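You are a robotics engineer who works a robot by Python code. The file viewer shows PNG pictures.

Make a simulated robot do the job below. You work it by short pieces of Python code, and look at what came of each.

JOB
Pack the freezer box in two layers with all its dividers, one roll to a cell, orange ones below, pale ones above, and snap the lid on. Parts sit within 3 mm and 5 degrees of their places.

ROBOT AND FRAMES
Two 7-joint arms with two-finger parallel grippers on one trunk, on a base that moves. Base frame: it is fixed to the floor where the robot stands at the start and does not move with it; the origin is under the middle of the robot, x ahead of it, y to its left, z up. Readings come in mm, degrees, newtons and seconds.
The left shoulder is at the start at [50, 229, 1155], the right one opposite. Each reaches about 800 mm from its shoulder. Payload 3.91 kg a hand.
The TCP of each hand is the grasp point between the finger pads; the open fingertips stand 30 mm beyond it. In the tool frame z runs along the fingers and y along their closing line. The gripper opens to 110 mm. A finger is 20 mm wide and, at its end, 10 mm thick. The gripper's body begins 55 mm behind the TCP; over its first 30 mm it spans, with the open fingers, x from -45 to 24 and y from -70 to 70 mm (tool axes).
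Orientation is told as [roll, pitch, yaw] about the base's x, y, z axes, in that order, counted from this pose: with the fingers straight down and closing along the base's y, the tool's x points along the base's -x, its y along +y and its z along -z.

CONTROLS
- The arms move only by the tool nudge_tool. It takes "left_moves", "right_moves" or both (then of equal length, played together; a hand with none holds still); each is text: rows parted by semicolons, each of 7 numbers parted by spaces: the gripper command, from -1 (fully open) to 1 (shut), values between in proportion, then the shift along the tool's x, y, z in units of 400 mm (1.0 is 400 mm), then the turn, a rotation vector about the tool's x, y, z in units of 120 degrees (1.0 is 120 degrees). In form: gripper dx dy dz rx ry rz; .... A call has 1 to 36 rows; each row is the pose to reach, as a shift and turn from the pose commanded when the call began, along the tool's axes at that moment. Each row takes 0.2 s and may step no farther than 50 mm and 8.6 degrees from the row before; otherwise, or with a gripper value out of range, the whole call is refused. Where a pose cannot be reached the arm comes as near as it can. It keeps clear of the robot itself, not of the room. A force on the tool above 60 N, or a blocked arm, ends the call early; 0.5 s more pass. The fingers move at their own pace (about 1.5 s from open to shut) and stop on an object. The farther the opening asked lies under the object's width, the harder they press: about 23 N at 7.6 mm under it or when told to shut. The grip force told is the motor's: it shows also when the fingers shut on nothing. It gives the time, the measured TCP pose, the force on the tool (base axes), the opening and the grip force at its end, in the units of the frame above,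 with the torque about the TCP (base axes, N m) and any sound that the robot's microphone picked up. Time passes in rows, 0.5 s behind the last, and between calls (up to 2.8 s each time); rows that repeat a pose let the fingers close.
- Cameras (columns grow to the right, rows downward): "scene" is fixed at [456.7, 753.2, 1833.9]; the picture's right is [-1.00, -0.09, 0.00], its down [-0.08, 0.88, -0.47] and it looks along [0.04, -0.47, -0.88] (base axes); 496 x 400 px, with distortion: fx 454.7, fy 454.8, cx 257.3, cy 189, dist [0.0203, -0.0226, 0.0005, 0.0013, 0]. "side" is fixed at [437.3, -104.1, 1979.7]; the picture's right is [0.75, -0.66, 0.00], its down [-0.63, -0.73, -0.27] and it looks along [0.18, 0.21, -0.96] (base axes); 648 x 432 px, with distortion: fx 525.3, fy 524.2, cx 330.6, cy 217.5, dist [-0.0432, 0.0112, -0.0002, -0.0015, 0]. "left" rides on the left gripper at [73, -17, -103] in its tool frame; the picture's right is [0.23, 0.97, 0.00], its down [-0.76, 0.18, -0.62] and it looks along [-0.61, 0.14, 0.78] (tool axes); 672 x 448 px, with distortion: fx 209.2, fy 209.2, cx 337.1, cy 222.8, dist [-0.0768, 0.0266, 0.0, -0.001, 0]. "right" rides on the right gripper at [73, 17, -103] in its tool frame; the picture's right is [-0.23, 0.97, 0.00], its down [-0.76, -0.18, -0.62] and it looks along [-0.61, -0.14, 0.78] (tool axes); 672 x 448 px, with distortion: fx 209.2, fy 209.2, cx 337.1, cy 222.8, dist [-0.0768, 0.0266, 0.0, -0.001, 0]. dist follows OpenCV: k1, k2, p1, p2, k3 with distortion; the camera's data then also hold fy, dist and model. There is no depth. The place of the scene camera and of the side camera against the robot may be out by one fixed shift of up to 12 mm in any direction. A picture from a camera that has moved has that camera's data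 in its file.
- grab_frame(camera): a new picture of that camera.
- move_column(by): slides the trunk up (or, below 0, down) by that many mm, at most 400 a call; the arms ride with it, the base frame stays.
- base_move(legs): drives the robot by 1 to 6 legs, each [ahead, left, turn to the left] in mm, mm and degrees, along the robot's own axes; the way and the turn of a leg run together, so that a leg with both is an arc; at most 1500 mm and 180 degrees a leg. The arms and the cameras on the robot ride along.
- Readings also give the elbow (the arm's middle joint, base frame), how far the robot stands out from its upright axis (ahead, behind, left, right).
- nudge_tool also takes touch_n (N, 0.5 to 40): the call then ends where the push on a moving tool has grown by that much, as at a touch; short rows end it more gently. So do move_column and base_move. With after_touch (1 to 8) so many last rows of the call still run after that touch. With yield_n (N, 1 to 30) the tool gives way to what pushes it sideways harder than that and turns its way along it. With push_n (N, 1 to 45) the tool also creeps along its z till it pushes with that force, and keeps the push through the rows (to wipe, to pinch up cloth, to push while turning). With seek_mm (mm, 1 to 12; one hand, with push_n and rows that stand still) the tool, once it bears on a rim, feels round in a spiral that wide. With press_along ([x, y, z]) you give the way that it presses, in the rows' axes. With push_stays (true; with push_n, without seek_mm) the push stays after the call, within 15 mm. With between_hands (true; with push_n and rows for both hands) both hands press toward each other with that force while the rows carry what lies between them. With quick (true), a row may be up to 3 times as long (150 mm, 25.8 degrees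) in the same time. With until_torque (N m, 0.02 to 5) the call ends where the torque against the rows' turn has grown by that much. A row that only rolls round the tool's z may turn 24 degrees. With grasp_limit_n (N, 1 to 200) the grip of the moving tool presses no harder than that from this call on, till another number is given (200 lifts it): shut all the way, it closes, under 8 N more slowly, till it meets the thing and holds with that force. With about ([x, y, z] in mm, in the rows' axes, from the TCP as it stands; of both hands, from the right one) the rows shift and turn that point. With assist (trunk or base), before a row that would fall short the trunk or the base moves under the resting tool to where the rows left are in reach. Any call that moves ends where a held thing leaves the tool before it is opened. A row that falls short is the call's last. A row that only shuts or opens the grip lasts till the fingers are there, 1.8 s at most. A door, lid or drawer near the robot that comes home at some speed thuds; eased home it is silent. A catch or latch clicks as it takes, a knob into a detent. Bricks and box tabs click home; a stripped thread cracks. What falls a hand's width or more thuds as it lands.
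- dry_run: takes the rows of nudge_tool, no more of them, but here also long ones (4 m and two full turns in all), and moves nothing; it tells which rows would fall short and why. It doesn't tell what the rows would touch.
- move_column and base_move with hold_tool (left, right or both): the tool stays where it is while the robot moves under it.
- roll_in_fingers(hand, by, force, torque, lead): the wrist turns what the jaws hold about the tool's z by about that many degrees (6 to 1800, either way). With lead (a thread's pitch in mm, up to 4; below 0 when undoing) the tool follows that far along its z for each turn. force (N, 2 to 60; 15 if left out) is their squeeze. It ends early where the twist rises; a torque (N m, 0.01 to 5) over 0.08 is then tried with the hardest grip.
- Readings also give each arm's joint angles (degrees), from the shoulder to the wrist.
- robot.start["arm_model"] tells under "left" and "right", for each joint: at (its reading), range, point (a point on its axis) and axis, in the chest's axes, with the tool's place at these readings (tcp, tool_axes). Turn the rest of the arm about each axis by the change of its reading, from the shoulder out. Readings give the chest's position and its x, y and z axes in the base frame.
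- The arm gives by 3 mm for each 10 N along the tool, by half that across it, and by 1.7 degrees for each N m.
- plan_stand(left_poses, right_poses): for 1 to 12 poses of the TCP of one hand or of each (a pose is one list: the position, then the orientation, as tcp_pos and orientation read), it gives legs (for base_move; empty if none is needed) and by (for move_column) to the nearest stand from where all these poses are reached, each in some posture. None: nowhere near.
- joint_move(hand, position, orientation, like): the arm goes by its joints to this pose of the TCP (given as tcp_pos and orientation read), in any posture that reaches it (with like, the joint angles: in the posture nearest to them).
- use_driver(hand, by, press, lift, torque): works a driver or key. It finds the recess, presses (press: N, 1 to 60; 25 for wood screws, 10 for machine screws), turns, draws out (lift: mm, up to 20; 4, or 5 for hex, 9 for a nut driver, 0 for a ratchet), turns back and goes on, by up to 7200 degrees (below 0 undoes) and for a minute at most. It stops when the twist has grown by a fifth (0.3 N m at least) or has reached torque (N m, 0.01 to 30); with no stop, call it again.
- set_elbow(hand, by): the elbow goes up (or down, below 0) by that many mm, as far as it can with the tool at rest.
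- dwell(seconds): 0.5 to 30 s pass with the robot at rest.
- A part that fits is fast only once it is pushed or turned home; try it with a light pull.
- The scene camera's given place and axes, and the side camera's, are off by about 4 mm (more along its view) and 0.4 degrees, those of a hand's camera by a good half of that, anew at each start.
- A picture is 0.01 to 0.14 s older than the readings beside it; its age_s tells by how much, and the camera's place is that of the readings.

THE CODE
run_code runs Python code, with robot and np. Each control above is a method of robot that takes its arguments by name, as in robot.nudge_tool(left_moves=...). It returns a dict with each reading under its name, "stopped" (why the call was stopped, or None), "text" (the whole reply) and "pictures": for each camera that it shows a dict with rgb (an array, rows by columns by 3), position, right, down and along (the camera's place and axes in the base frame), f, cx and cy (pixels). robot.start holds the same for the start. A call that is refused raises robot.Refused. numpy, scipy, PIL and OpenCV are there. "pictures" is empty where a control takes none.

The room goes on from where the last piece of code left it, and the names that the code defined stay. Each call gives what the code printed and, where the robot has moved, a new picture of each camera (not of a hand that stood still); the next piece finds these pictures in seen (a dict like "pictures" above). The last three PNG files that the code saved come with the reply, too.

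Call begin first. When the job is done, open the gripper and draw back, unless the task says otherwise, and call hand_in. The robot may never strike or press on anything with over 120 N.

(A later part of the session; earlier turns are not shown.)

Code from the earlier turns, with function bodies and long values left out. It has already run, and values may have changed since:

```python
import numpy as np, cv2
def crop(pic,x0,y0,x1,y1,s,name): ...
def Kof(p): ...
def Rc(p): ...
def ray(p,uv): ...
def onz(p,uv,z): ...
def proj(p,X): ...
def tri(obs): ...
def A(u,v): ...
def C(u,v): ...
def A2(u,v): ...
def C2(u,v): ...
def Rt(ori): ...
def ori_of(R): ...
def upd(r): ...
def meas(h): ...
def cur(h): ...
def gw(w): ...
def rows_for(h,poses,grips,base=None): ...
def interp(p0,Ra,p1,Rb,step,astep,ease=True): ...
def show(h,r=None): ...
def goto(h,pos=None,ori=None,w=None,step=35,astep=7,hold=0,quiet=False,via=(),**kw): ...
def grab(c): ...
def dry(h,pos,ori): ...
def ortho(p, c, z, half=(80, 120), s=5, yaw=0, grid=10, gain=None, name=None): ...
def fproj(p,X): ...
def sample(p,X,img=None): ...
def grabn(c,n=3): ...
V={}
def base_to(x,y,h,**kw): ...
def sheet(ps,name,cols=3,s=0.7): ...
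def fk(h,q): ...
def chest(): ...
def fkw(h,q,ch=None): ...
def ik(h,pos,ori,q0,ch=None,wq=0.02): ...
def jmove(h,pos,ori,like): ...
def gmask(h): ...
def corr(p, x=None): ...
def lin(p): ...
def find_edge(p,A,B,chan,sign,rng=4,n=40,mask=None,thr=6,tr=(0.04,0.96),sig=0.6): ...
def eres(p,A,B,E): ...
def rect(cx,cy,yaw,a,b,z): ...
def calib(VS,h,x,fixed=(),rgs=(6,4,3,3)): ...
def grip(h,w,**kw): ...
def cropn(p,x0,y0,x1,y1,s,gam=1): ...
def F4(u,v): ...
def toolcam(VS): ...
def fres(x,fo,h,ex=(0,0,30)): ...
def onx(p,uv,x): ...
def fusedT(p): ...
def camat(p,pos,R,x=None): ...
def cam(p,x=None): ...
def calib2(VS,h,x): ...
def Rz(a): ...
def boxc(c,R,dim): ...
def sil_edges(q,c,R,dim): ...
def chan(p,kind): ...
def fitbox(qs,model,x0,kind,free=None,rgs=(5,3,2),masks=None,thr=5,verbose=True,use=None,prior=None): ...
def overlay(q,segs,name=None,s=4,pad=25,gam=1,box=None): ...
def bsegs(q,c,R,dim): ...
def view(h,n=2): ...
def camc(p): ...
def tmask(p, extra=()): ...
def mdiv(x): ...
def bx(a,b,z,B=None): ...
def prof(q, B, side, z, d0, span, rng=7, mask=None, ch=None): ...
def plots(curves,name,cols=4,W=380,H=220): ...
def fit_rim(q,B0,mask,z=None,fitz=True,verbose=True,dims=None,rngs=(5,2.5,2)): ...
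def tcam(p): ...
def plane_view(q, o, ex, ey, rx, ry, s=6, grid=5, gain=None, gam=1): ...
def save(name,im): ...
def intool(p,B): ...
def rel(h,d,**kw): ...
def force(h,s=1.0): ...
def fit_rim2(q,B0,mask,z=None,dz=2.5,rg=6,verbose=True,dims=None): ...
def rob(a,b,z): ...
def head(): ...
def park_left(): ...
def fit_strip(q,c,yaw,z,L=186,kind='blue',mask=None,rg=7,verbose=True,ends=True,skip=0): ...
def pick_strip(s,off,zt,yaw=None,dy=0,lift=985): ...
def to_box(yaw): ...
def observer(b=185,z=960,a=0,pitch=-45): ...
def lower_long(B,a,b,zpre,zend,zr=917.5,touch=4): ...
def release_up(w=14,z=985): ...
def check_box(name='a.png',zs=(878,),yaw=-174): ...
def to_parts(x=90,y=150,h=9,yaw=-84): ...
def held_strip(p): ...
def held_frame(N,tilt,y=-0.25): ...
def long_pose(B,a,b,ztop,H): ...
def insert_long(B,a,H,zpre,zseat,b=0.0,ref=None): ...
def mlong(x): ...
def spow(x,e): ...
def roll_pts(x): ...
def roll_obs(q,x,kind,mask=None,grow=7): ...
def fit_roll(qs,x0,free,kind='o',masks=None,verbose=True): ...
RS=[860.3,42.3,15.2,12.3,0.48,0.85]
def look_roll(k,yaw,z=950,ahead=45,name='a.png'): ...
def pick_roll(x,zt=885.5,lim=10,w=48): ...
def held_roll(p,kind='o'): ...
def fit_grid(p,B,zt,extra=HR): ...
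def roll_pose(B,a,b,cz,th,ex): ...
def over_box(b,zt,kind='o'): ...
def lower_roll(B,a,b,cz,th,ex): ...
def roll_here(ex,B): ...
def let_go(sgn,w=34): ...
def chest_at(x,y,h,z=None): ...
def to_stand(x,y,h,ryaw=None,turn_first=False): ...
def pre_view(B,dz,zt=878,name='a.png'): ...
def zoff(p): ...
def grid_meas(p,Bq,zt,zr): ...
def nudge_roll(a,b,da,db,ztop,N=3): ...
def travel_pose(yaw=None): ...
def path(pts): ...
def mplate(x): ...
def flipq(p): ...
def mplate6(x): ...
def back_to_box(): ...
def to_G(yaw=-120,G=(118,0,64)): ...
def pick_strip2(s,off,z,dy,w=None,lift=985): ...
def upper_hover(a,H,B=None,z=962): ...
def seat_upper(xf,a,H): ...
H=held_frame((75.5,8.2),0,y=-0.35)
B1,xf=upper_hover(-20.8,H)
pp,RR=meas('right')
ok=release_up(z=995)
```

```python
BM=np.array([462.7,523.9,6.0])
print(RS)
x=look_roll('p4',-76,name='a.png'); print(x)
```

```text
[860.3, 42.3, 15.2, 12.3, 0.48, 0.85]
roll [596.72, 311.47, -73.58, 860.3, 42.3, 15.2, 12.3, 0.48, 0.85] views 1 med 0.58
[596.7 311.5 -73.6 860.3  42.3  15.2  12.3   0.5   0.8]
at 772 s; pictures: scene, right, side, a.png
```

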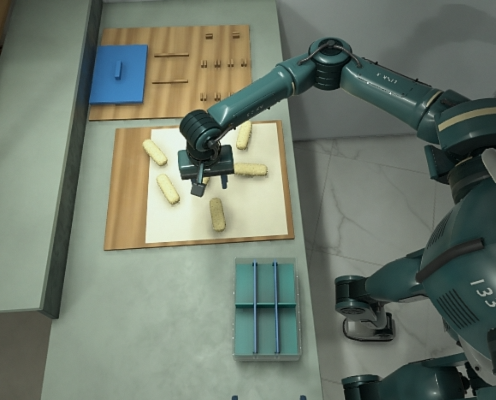

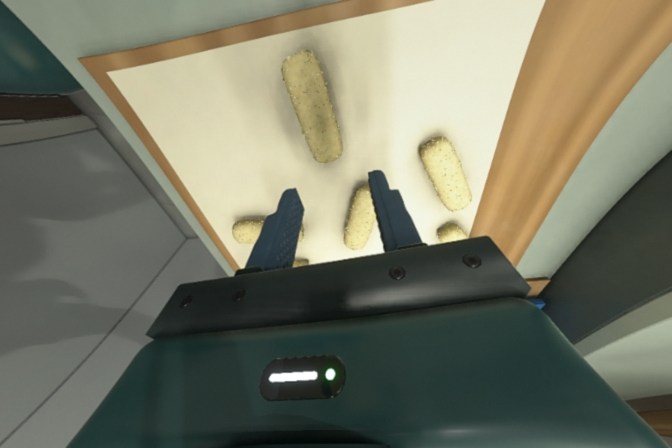

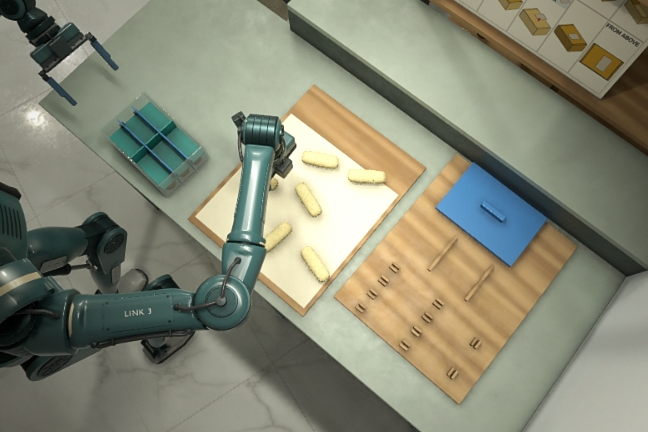

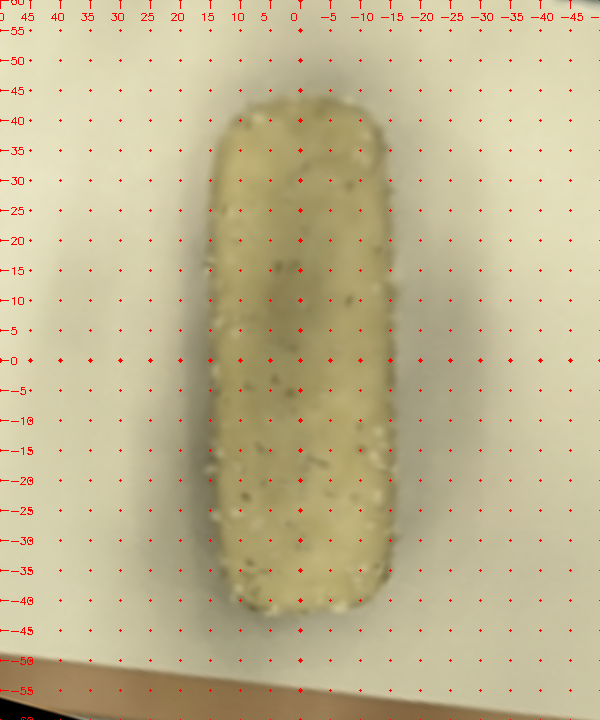

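```python
ok=pick_roll(x,zt=885.3+zoff(V['r']),w=46); print(ok)
if ok:
    B,ex_,dz=over_box(48.3,zt=912); print(B,ex_,dz)
    save('a.png',plane_view(tcam(V['r1']),(0,0,24.5),(1,0,0),(0,1,0),(0,60),(-25,25),s=10))
```

```text
right t 777.0 pos [594.8, 313.0, 885.8] ori [-0.1, 0.1, -73.9] F [-0.1, 0.4, 0.0] T [-0.04, -0.02, 0.02] w 29.5 gf 8.9 stop None 
right t 780.0 pos [595.7, 311.1, 999.9] ori [-0.1, 0.1, -73.8] F [0.2, -0.6, -0.3] T [-0.01, -0.01, 0.03] w 29.5 gf 8.8 stop None 
True
held roll near end 44.8
rim [463.92, 522.73, 6.0, 918.79] n [6, 0, 4, 6] of [6, 0, 4, 6] med 0.13 [-0.02, 0.0, 0.01, 0.01]
strips at [np.float64(-29.7), np.float64(22.6)]
prior in cmd frame [464.  522.3] dz 0.1
[464.  522.5   6. ] 1.9999999999999503 0.6822039205275132
at 783 s; pictures: scene, right, side, a.png
```

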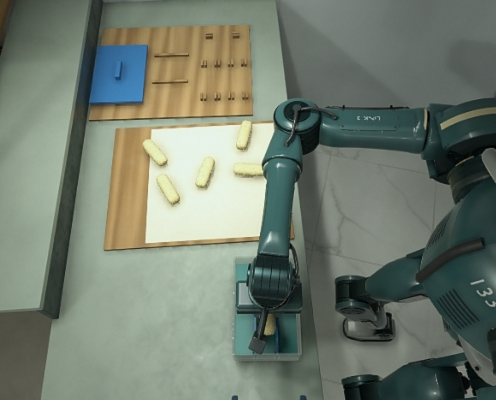

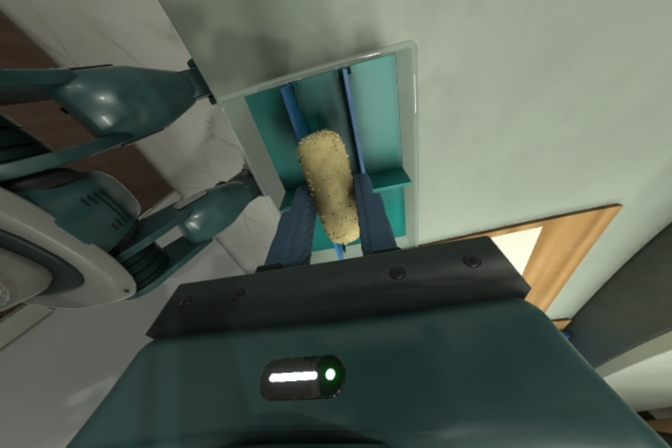

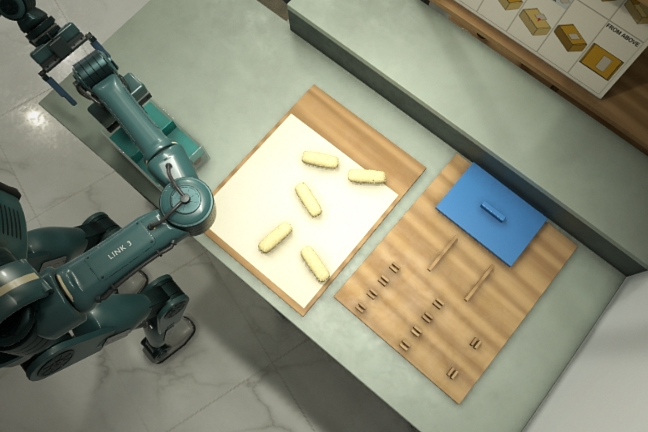

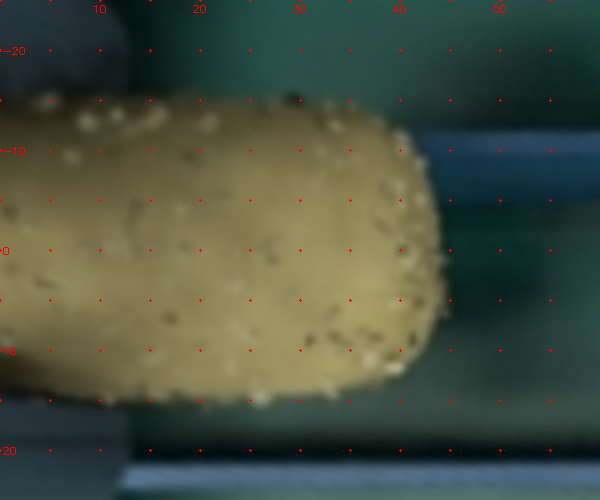

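```python
ex_=1.4
r=lower_roll(B,0.5,48.3,920+dz,0,ex_)
pre_view(B,dz,zt=912)
V['o5']=view('left',3); save('b.png',cropn(V['o5'],250,95,420,235,6))
```

```text
right t 785.4 pos [458.6, 571.0, 945.1] ori [0.3, 0.3, -84.1] F [-0.1, 0.3, -1.3] T [-0.01, -0.04, 0.04] w 29.5 gf 8.4 stop None 
roll centre by reading [  0.6  48.8 920.6]
at 785 s; pictures: scene, right, side, a.png, b.png
```

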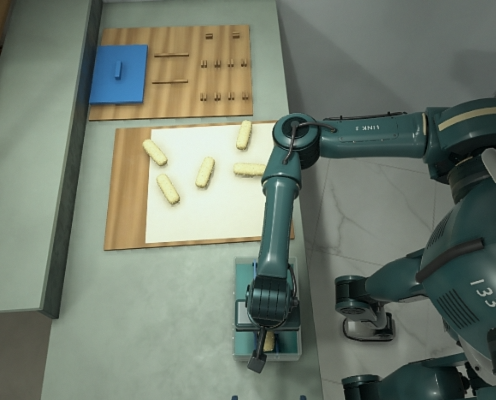

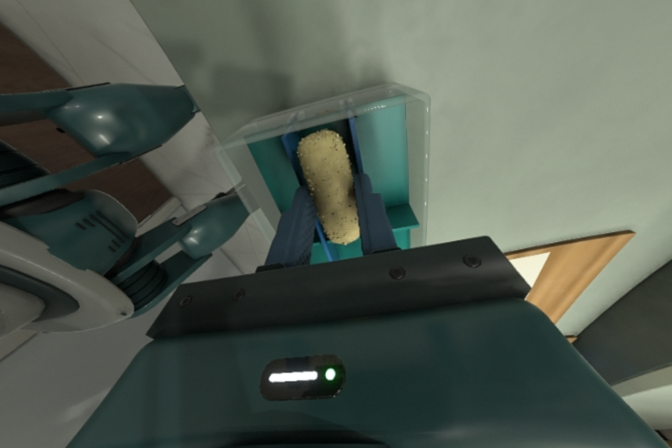

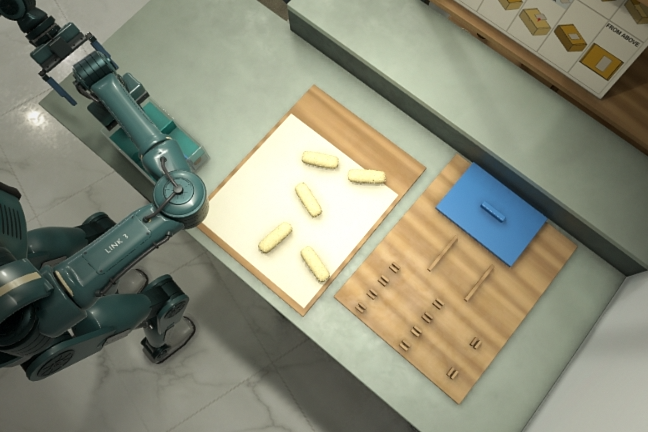

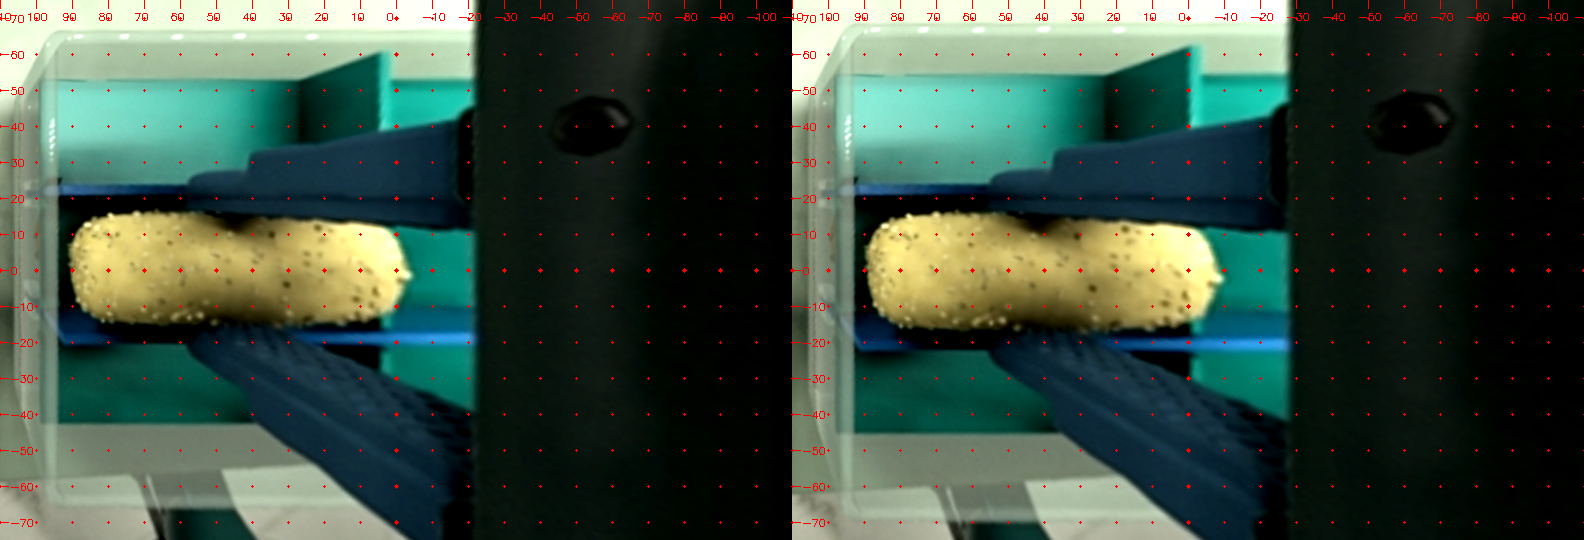

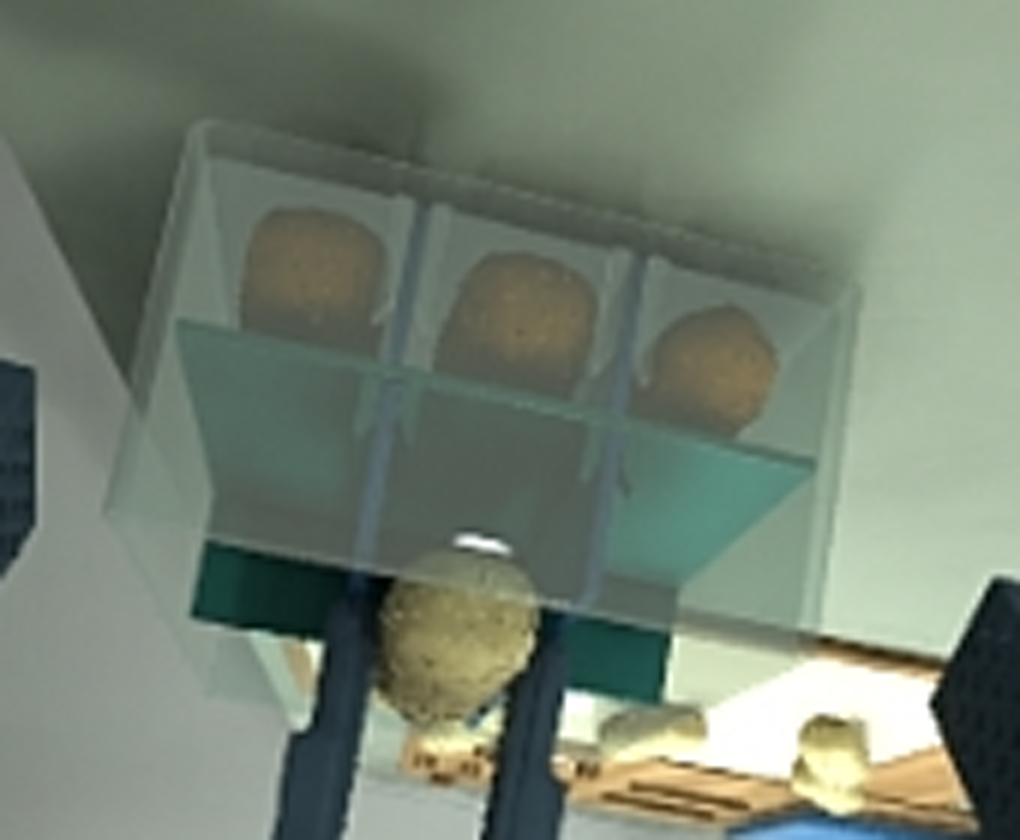

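```python
rel('right',[0,0,-1.5],step=1.5,touch_n=3,hold=1,quiet=True)
ok=let_go(0,w=35); print(ok)
if ok: Bq=check_box('a.png',zs=(893,))
V['o5']=view('left',3); save('b.png',cropn(V['o5'],250,95,420,235,5))
```

```text
right t 787.9 pos [457.6, 570.5, 944.2] ori [0.2, 0.3, -84.1] F [0.4, -0.2, -0.3] T [0.0, 0.05, 0.03] w 35.2 gf 0.1 stop None 
True
rim [462.75, 524.12, 5.83, 916.63] n [4, 5, 7, 5] of [4, 5, 7, 5] med 0.09 [0.08, -0.05, 0.1, -0.05]
at 793 s; pictures: scene, right, side, a.png, b.png
```

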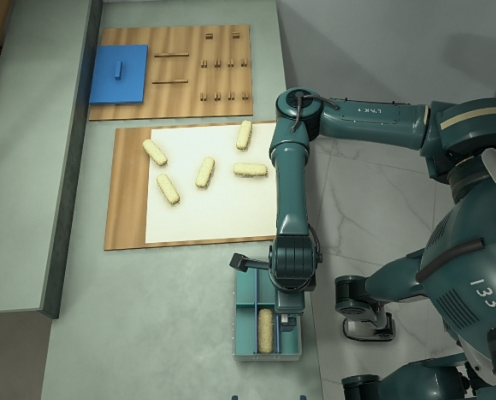

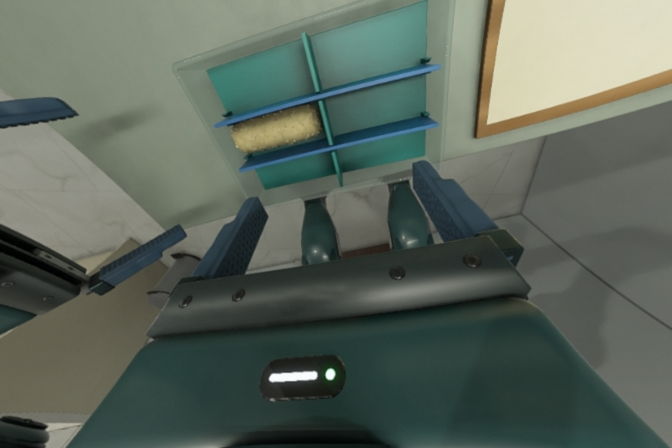

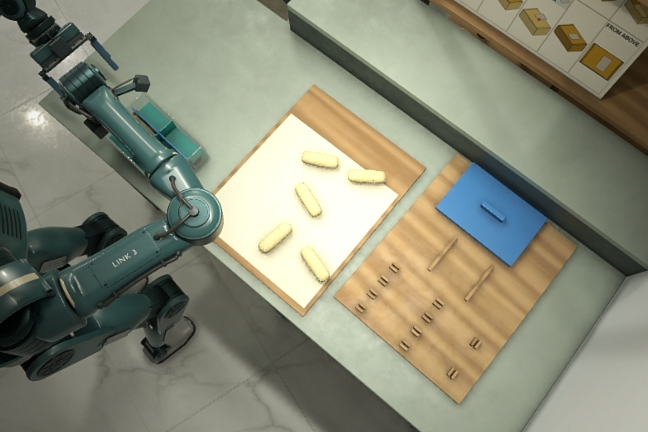

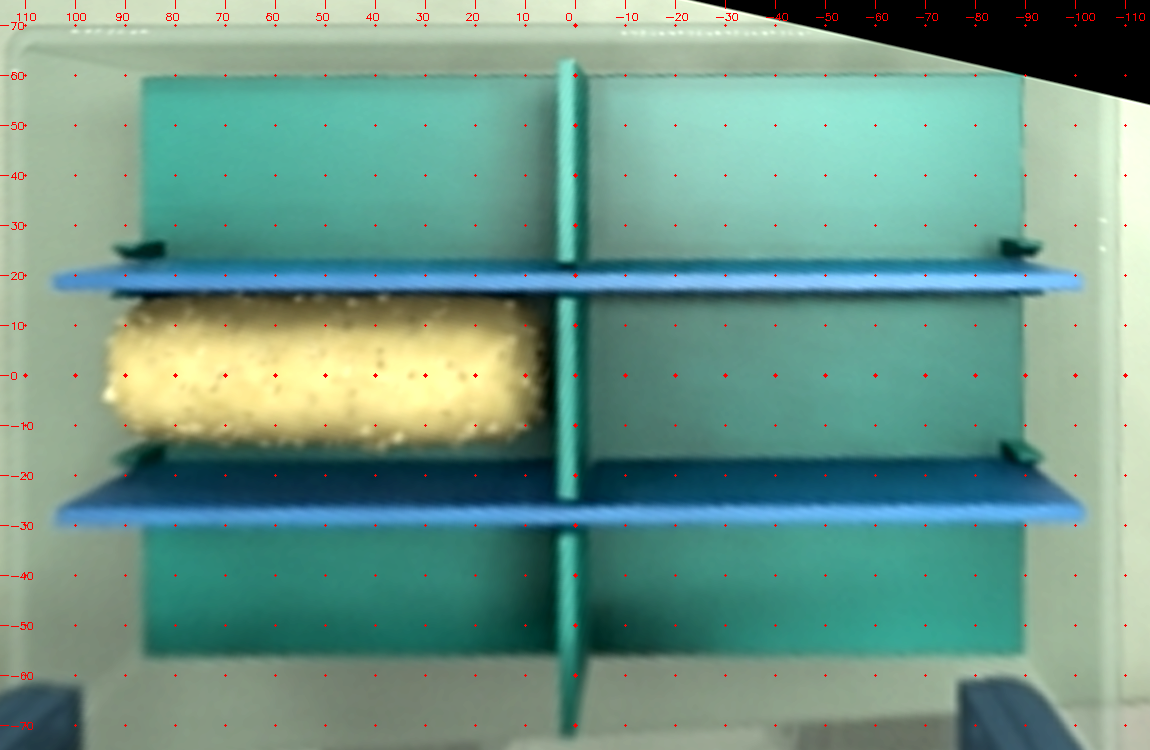

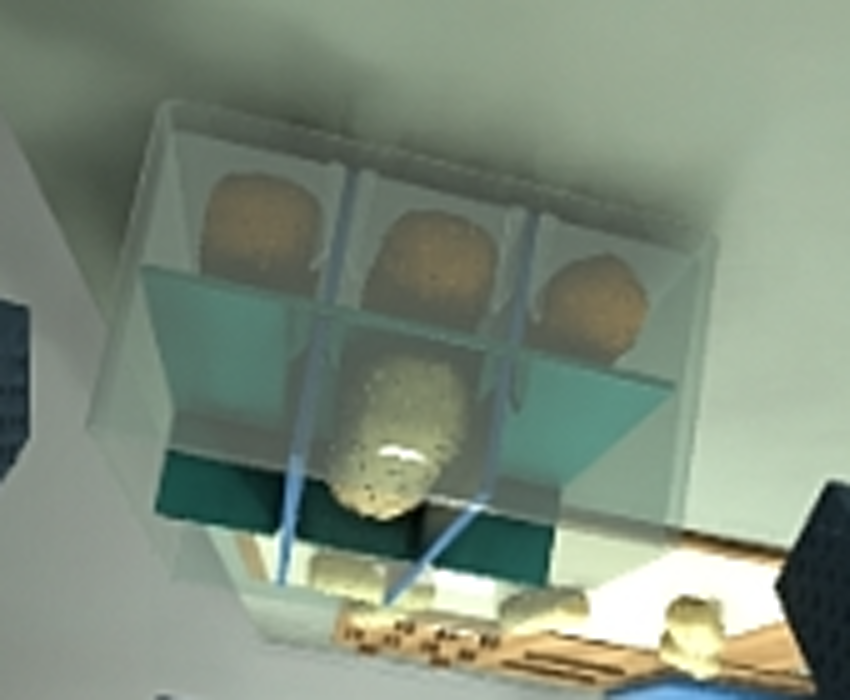

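```python
x=look_roll('p6',-95,name='a.png'); print(x); show('right')
```

```text
roll [563.01, 80.98, -83.42, 860.3, 42.3, 15.2, 12.3, 0.48, 0.85] views 1 med 4.76
[563.   81.  -83.4 860.3  42.3  15.2  12.3   0.5   0.8]
right t 801.0 pos [563.2, 34.2, 951.5] ori [-0.1, 0.2, -95.0] F [0.1, -0.7, -0.3] T [-0.01, 0.0, 0.02] w 50.6 gf 0.1 stop None
at 801 s; pictures: scene, right, side, a.png
```

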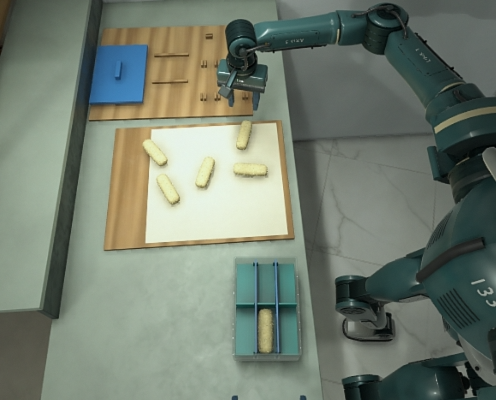

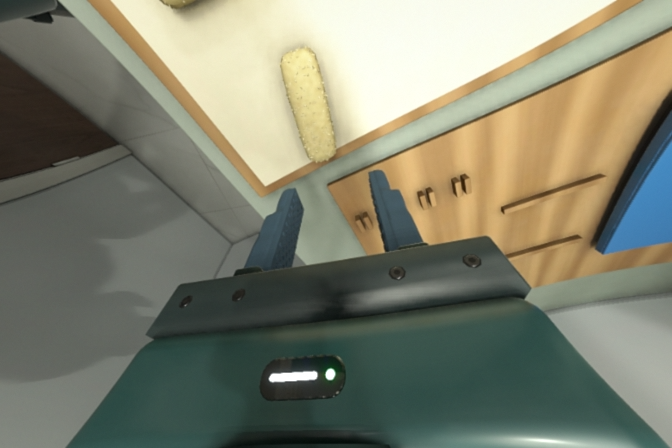

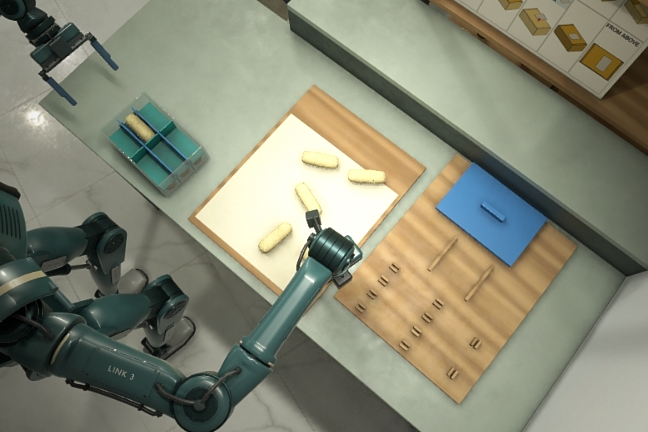

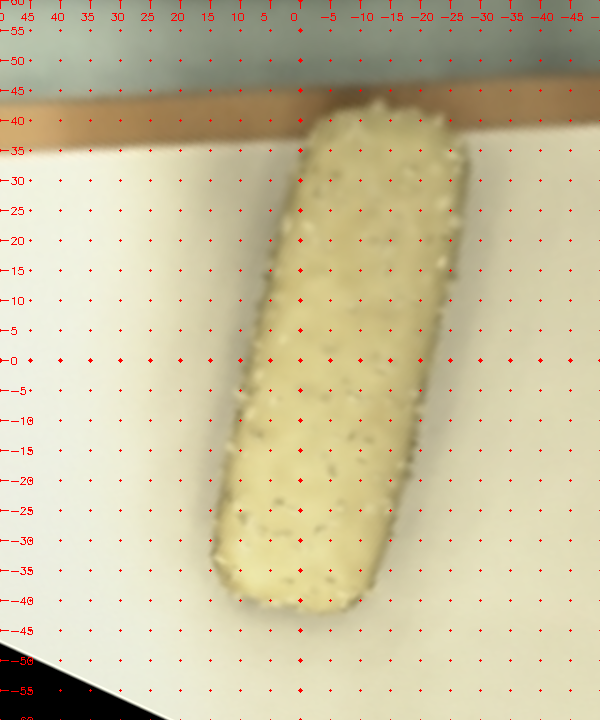

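```python
x=np.array([556.7,80.1,-96.0]); q=camc(V['r'])
save('a.png',ortho(q,x[:2],862,half=(60,50),s=6,yaw=x[2],grid=5))
```

```text
at 801 s; pictures: a.png
```

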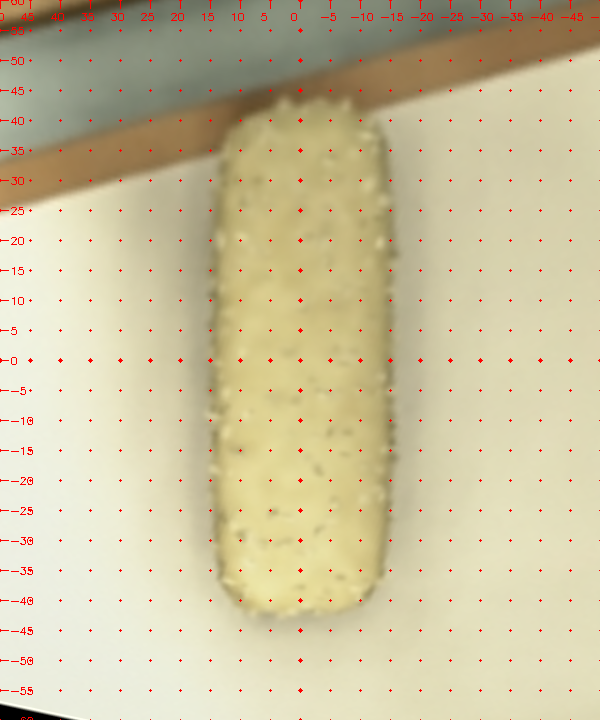

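```python
ok=pick_roll(x,zt=885.3+zoff(V['r']),w=46); print(ok)
if ok:
    B,ex_,dz=over_box(-48.3,zt=912); print(B,ex_,dz)
    save('a.png',plane_view(tcam(V['r1']),(0,0,24.5),(1,0,0),(0,1,0),(0,60),(-25,25),s=10))
```

```text
right t 806.5 pos [557.0, 79.0, 882.6] ori [0.0, 0.1, -95.7] F [0.1, 0.8, -0.4] T [0.04, -0.02, 0.0] w 29.8 gf 8.6 stop None 
right t 809.4 pos [559.3, 79.8, 998.9] ori [0.0, 0.1, -95.7] F [-1.1, 0.3, 0.2] T [-0.01, -0.03, 0.02] w 29.3 gf 8.3 stop None 
True
held roll near end 44.0
rim [461.56, 523.3, 6.01, 917.9] n [6, 0, 4, 6] of [6, 0, 4, 6] med 0.06 [-0.02, 0.0, 0.03, 0.01]
strips at [np.float64(-22.9), np.float64(19.4)]
prior in cmd frame [461.9 521.8] dz 0.4
[461.7 522.7   6. ] 1.199999999999953 0.3912033997822846
at 814 s; pictures: scene, right, side, a.png
```

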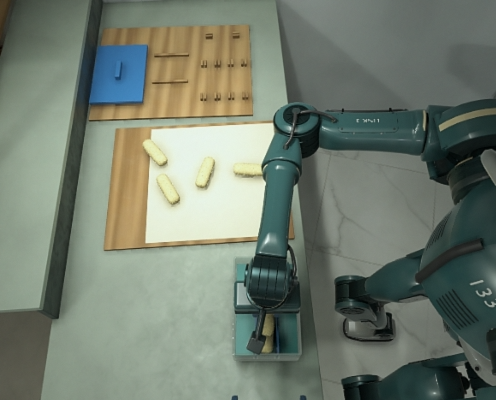

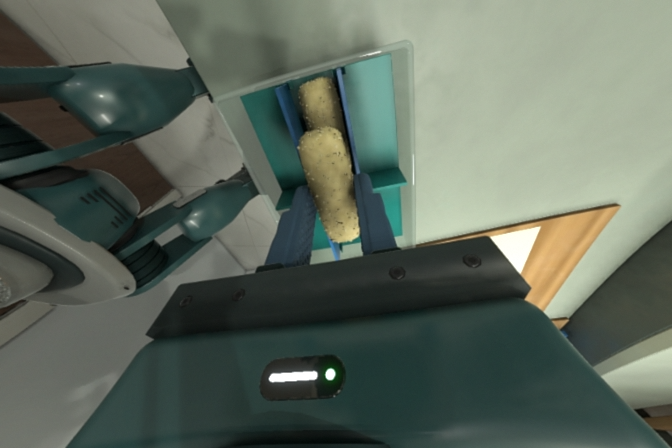

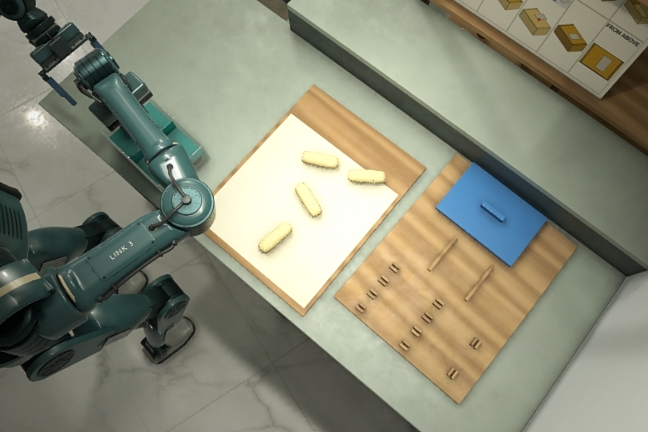

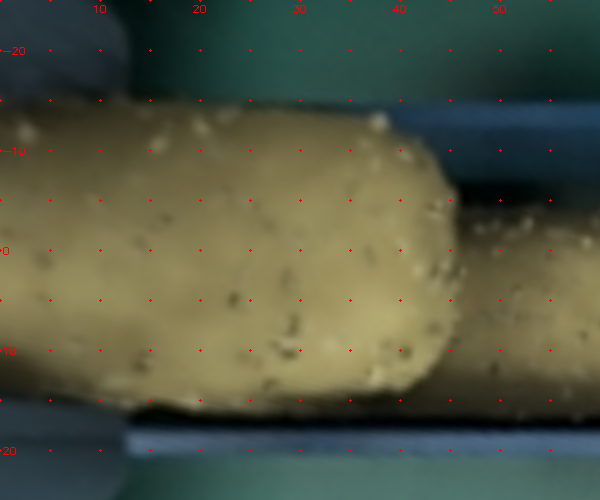

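```python
ex_=2.6
r=lower_roll(B,0.3,-48.3,919+dz,0,ex_)
pre_view(B,dz,zt=912)
V['o5']=view('left',3); save('b.png',cropn(V['o5'],250,95,420,235,5))
```

```text
right t 816.7 pos [470.0, 472.9, 944.6] ori [0.0, -0.1, -83.8] F [-0.3, 0.4, 2.5] T [0.03, -0.02, 0.0] w 29.3 gf 8.5 stop None 
roll centre by reading [  1.5 -48.9 920.1]
at 817 s; pictures: scene, right, side, a.png, b.png
```

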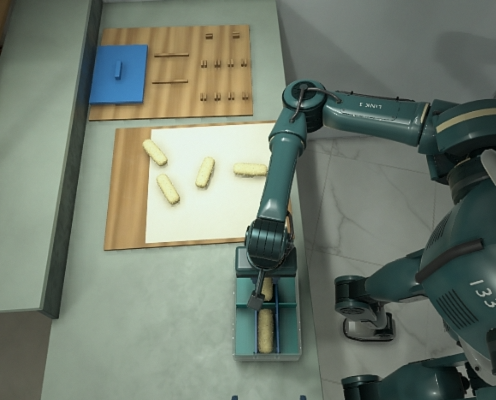

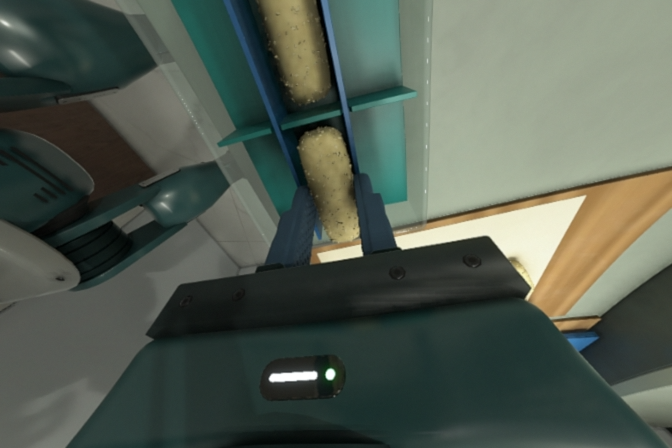

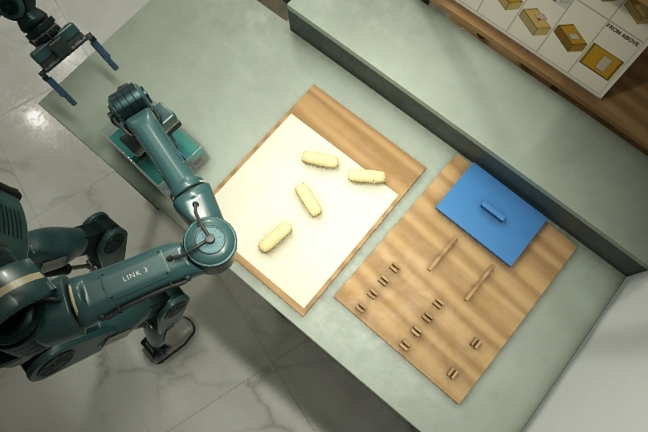

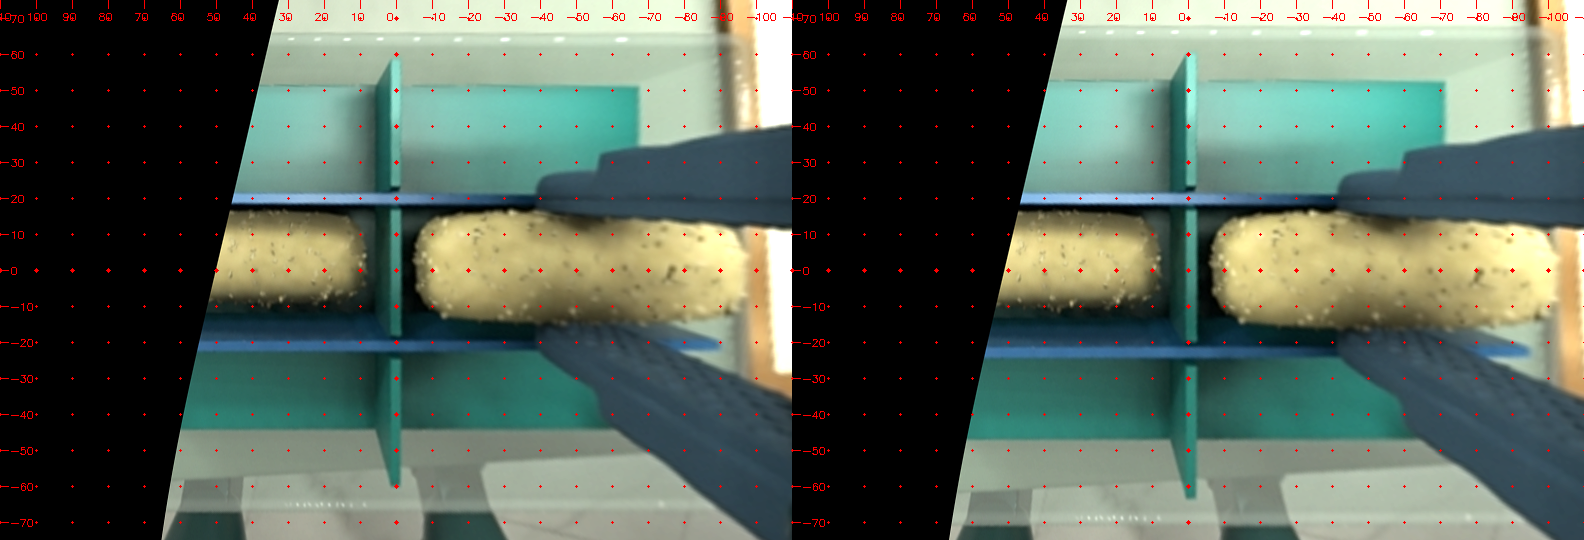

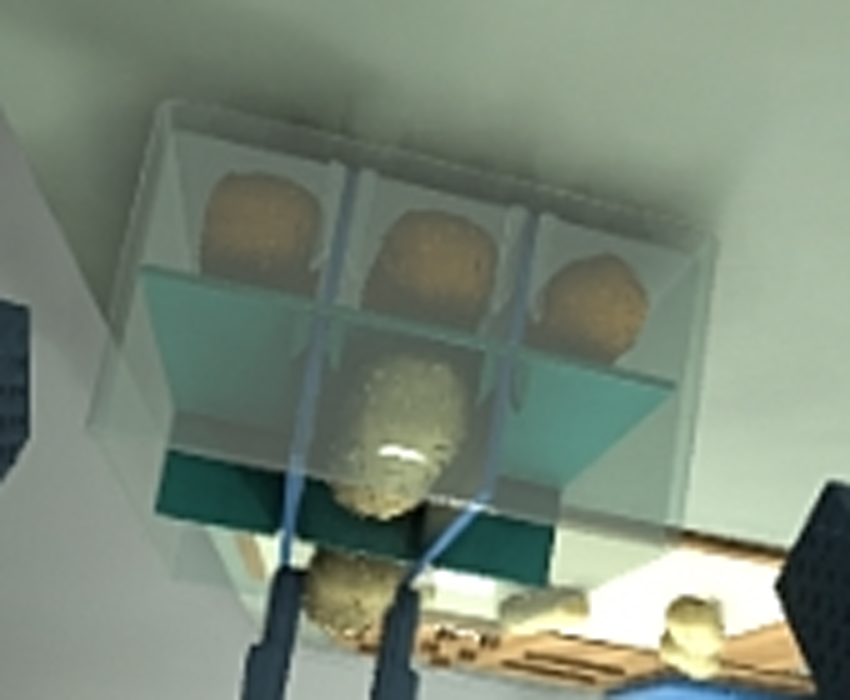

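```python
force('right',1.0)
rel('right',Rz(6)@np.array([-1.6,0,0.3]),step=2,hold=2,quiet=True); force('right',1.0)
ok=let_go(0,w=35); print(ok)
if ok: Bq=check_box('a.png',zs=(893,))
```

```text
mean F [0.0, 1.0, 2.8] T [0.04, 0.0, 0.0] pos [469.9, 472.5, 944.6]
mean F [0.3, 0.6, 0.4] T [0.01, -0.04, -0.02] pos [467.9, 471.9, 943.8]
right t 820.6 pos [467.9, 472.0, 943.8] ori [0.0, -0.1, -83.8] F [-0.6, 1.0, 0.2] T [-0.02, 0.02, -0.01] w 34.8 gf 0.1 stop None 
True
rim [462.05, 524.17, 5.87, 917.5] n [3, 5, 7, 5] of [3, 5, 7, 5] med 0.06 [0.07, -0.02, 0.06, -0.02]
at 826 s; pictures: scene, right, side, a.png
```

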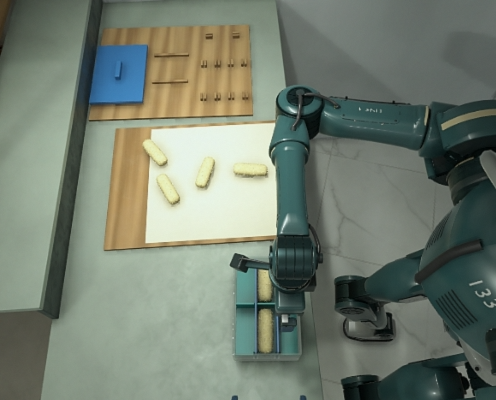

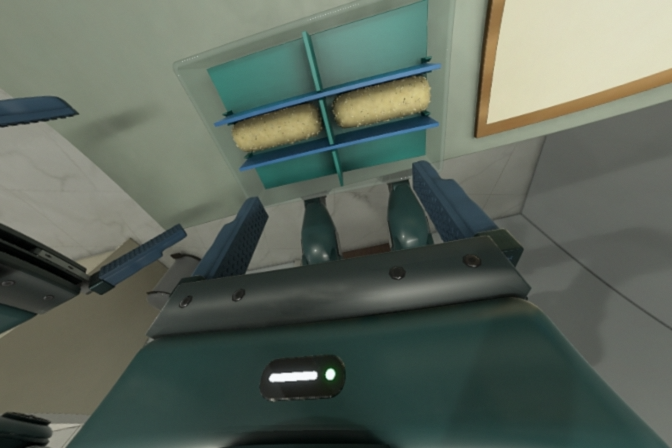

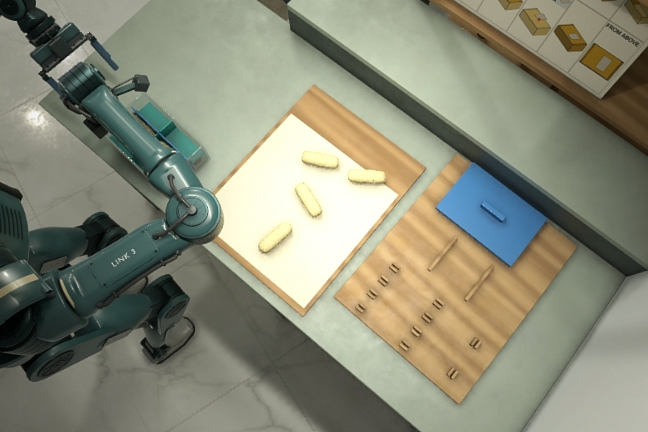

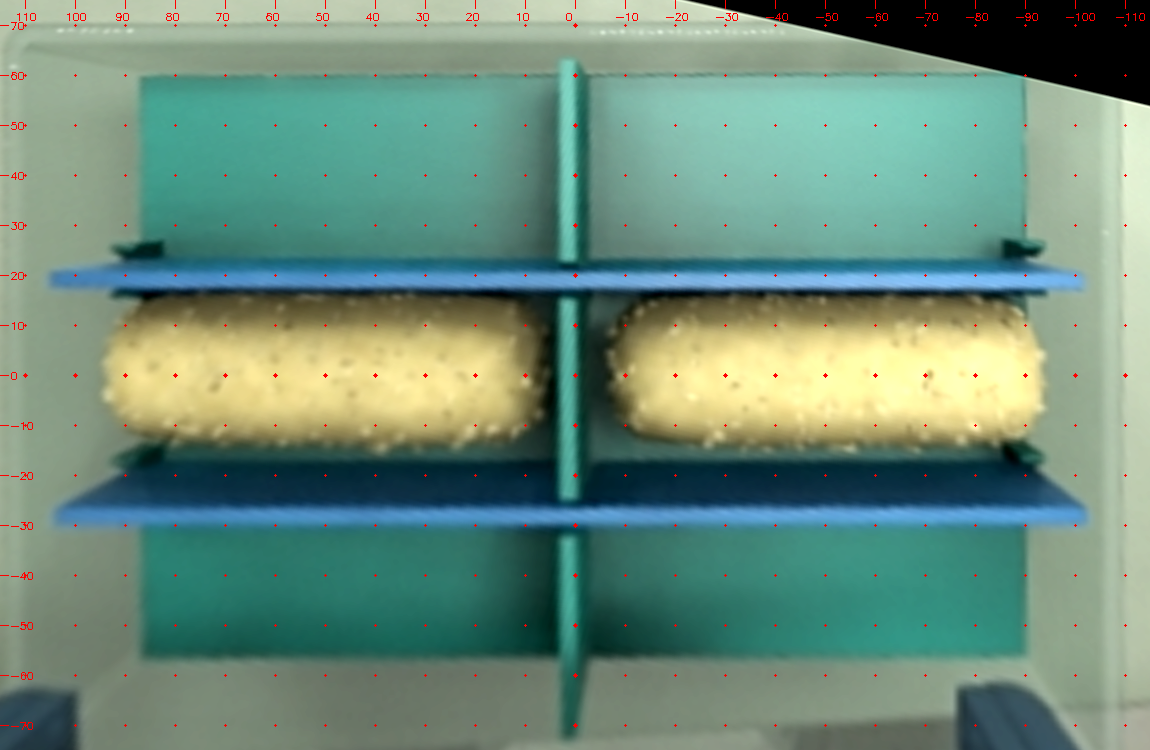

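```python
print(dry('right',[490,181,950],[0,0,-179.9]))
x=look_roll('p5',-179.5,name='a.png'); print(x); show('right')
```

```text
every row is in reach
roll [529.36, 180.67, -178.51, 860.3, 42.3, 15.2, 12.3, 0.48, 0.85] views 1 med 0.46
[ 529.4  180.7 -178.5  860.3   42.3   15.2   12.3    0.5    0.8]
right t 832.7 pos [485.5, 172.6, 948.2] ori [0.0, 0.0, -179.2] F [-0.2, -0.5, -0.5] T [0.02, 0.04, 0.01] w 49.7 gf 0.1 stop None
at 833 s; pictures: scene, right, side, a.png
```

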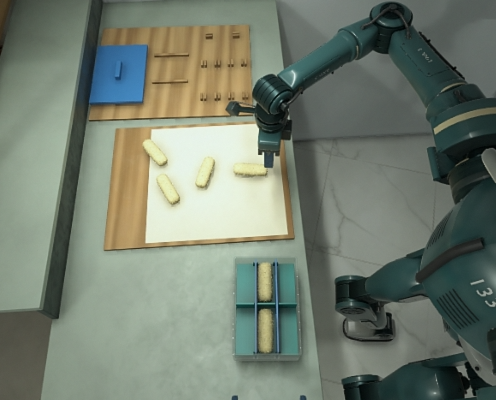

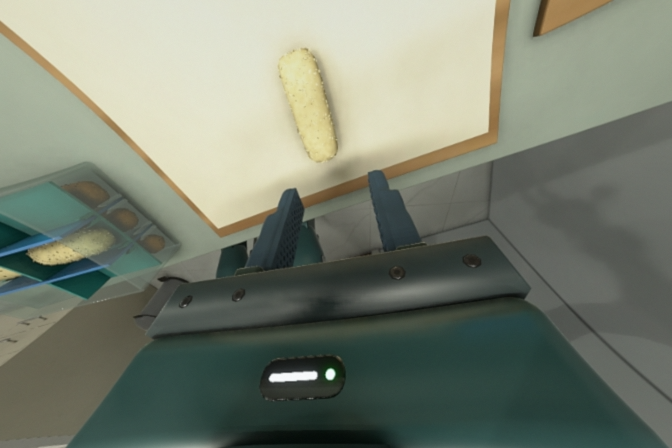

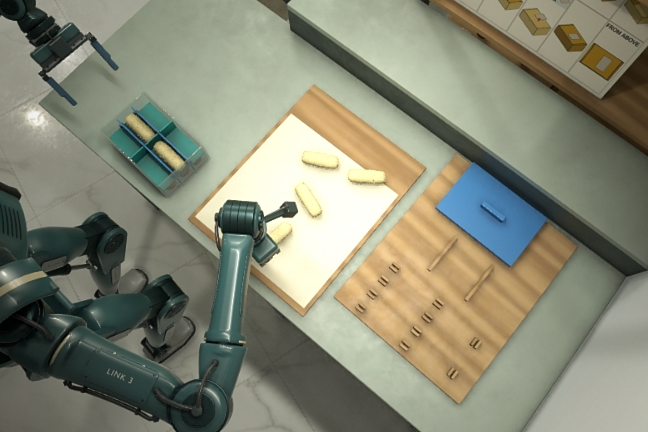

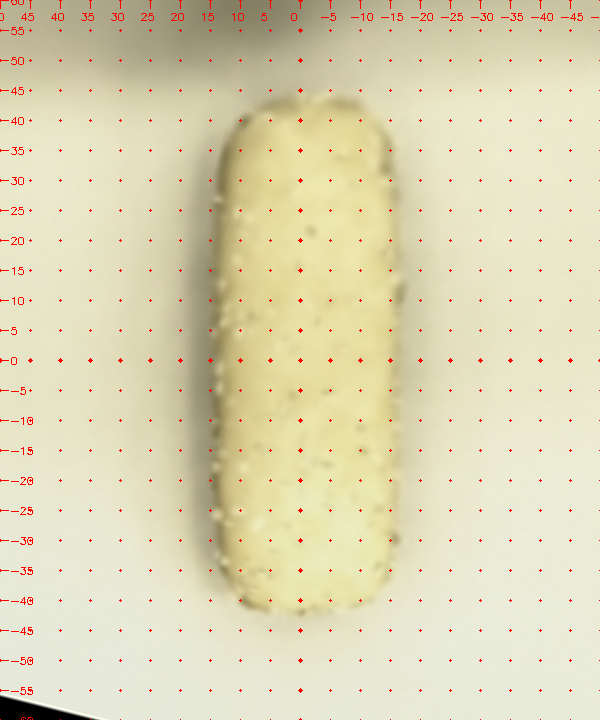

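```python
def over_box2(a,zt=912):
    goto('right',bx(a,22,978,BM),[0,0,-83.9],via=[(np.r_[cur('right')[0][:2],1000],None),(bx(a,22,1000,BM),[0,0,-83.9])],hold=2,step=30,quiet=True)
    p=view('right',3); V['r1']=p; ex=held_roll(p); B1=fit_grid(p,BM,zt)
    d=p['cmd'][0]-fusedT(p)[0]; print('prior in cmd frame',BM[:2]+d[:2],'dz',round(d[2],1))
    B=np.r_[0.6*B1[:2]+0.4*(BM[:2]+d[:2]),BM[2]]
    save('a.png',plane_view(tcam(p),(0,0,24.5),(1,0,0),(0,1,0),(0,60),(-25,25),s=10))
    return B,ex,0.5*(B1[3]-917.5+d[2])
x[:2]+=Rz(x[2])[:2,:2]@np.array([0,-0.5])
ok=pick_roll(x,zt=885.8+zoff(V['r']),w=46); print(ok)
if ok:
    B,ex_,dz=over_box2(30); print(B,ex_,dz)
```

```text
right t 838.2 pos [532.7, 181.7, 885.7] ori [-0.2, -0.2, -178.4] F [0.9, -0.8, 0.3] T [0.01, -0.01, -0.02] w 29.6 gf 8.6 stop None 
right t 841.1 pos [530.2, 180.9, 998.5] ori [-0.1, -0.3, -178.2] F [0.0, 0.0, 0.2] T [0.02, 0.02, 0.01] w 29.6 gf 8.0 stop None 
True
held roll near end 44.0
rim [461.42, 522.8, 6.09, 918.04] n [3, 0, 5, 5] of [3, 0, 5, 6] med 0.05 [0.02, 0.0, -0.04, 0.03]
strips at [np.float64(-22.8), np.float64(23.6)]
prior in cmd frame [461.2 521.8] dz -0.2
[461.3 522.4   6. ] 1.199999999999953 0.17551565809748126
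at 845 s; pictures: scene, right, side, a.png
```

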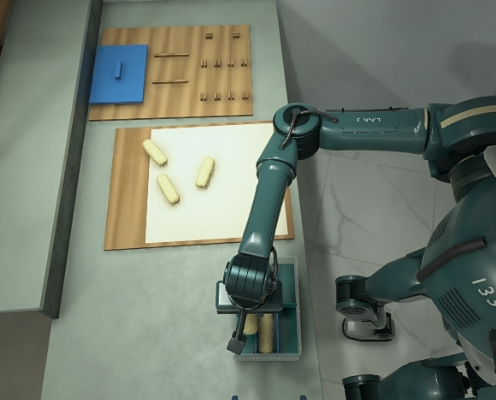

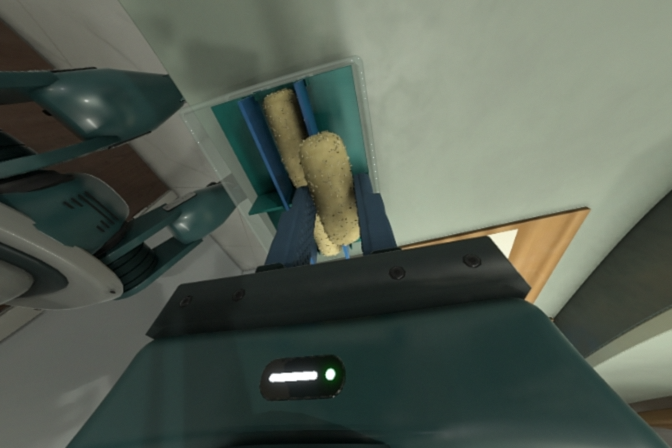

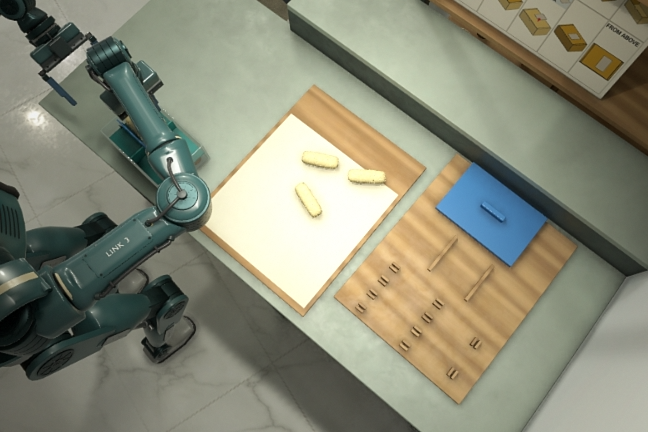

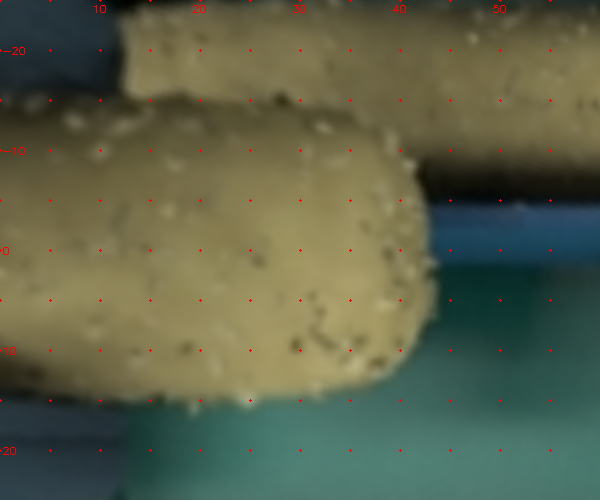

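```python
ex_=0.7
r=lower_roll(B,43.0,48.0,926.5+dz,0,ex_); force('right',1.0)
pre_view(B,dz,zt=912)
V['o5']=view('left',3); save('b.png',cropn(V['o5'],250,95,420,235,5))
```

```text
right t 847.0 pos [499.7, 574.7, 950.8] ori [-0.2, 0.0, -84.0] F [0.0, -0.3, -0.4] T [0.02, 0.02, -0.01] w 29.6 gf 7.8 stop None 
roll centre by reading [ 41.6  47.4 926.3]
mean F [-0.2, 0.1, -0.8] T [0.0, 0.01, -0.02] pos [499.5, 574.8, 951.0]
at 848 s; pictures: scene, right, side, a.png, b.png
```

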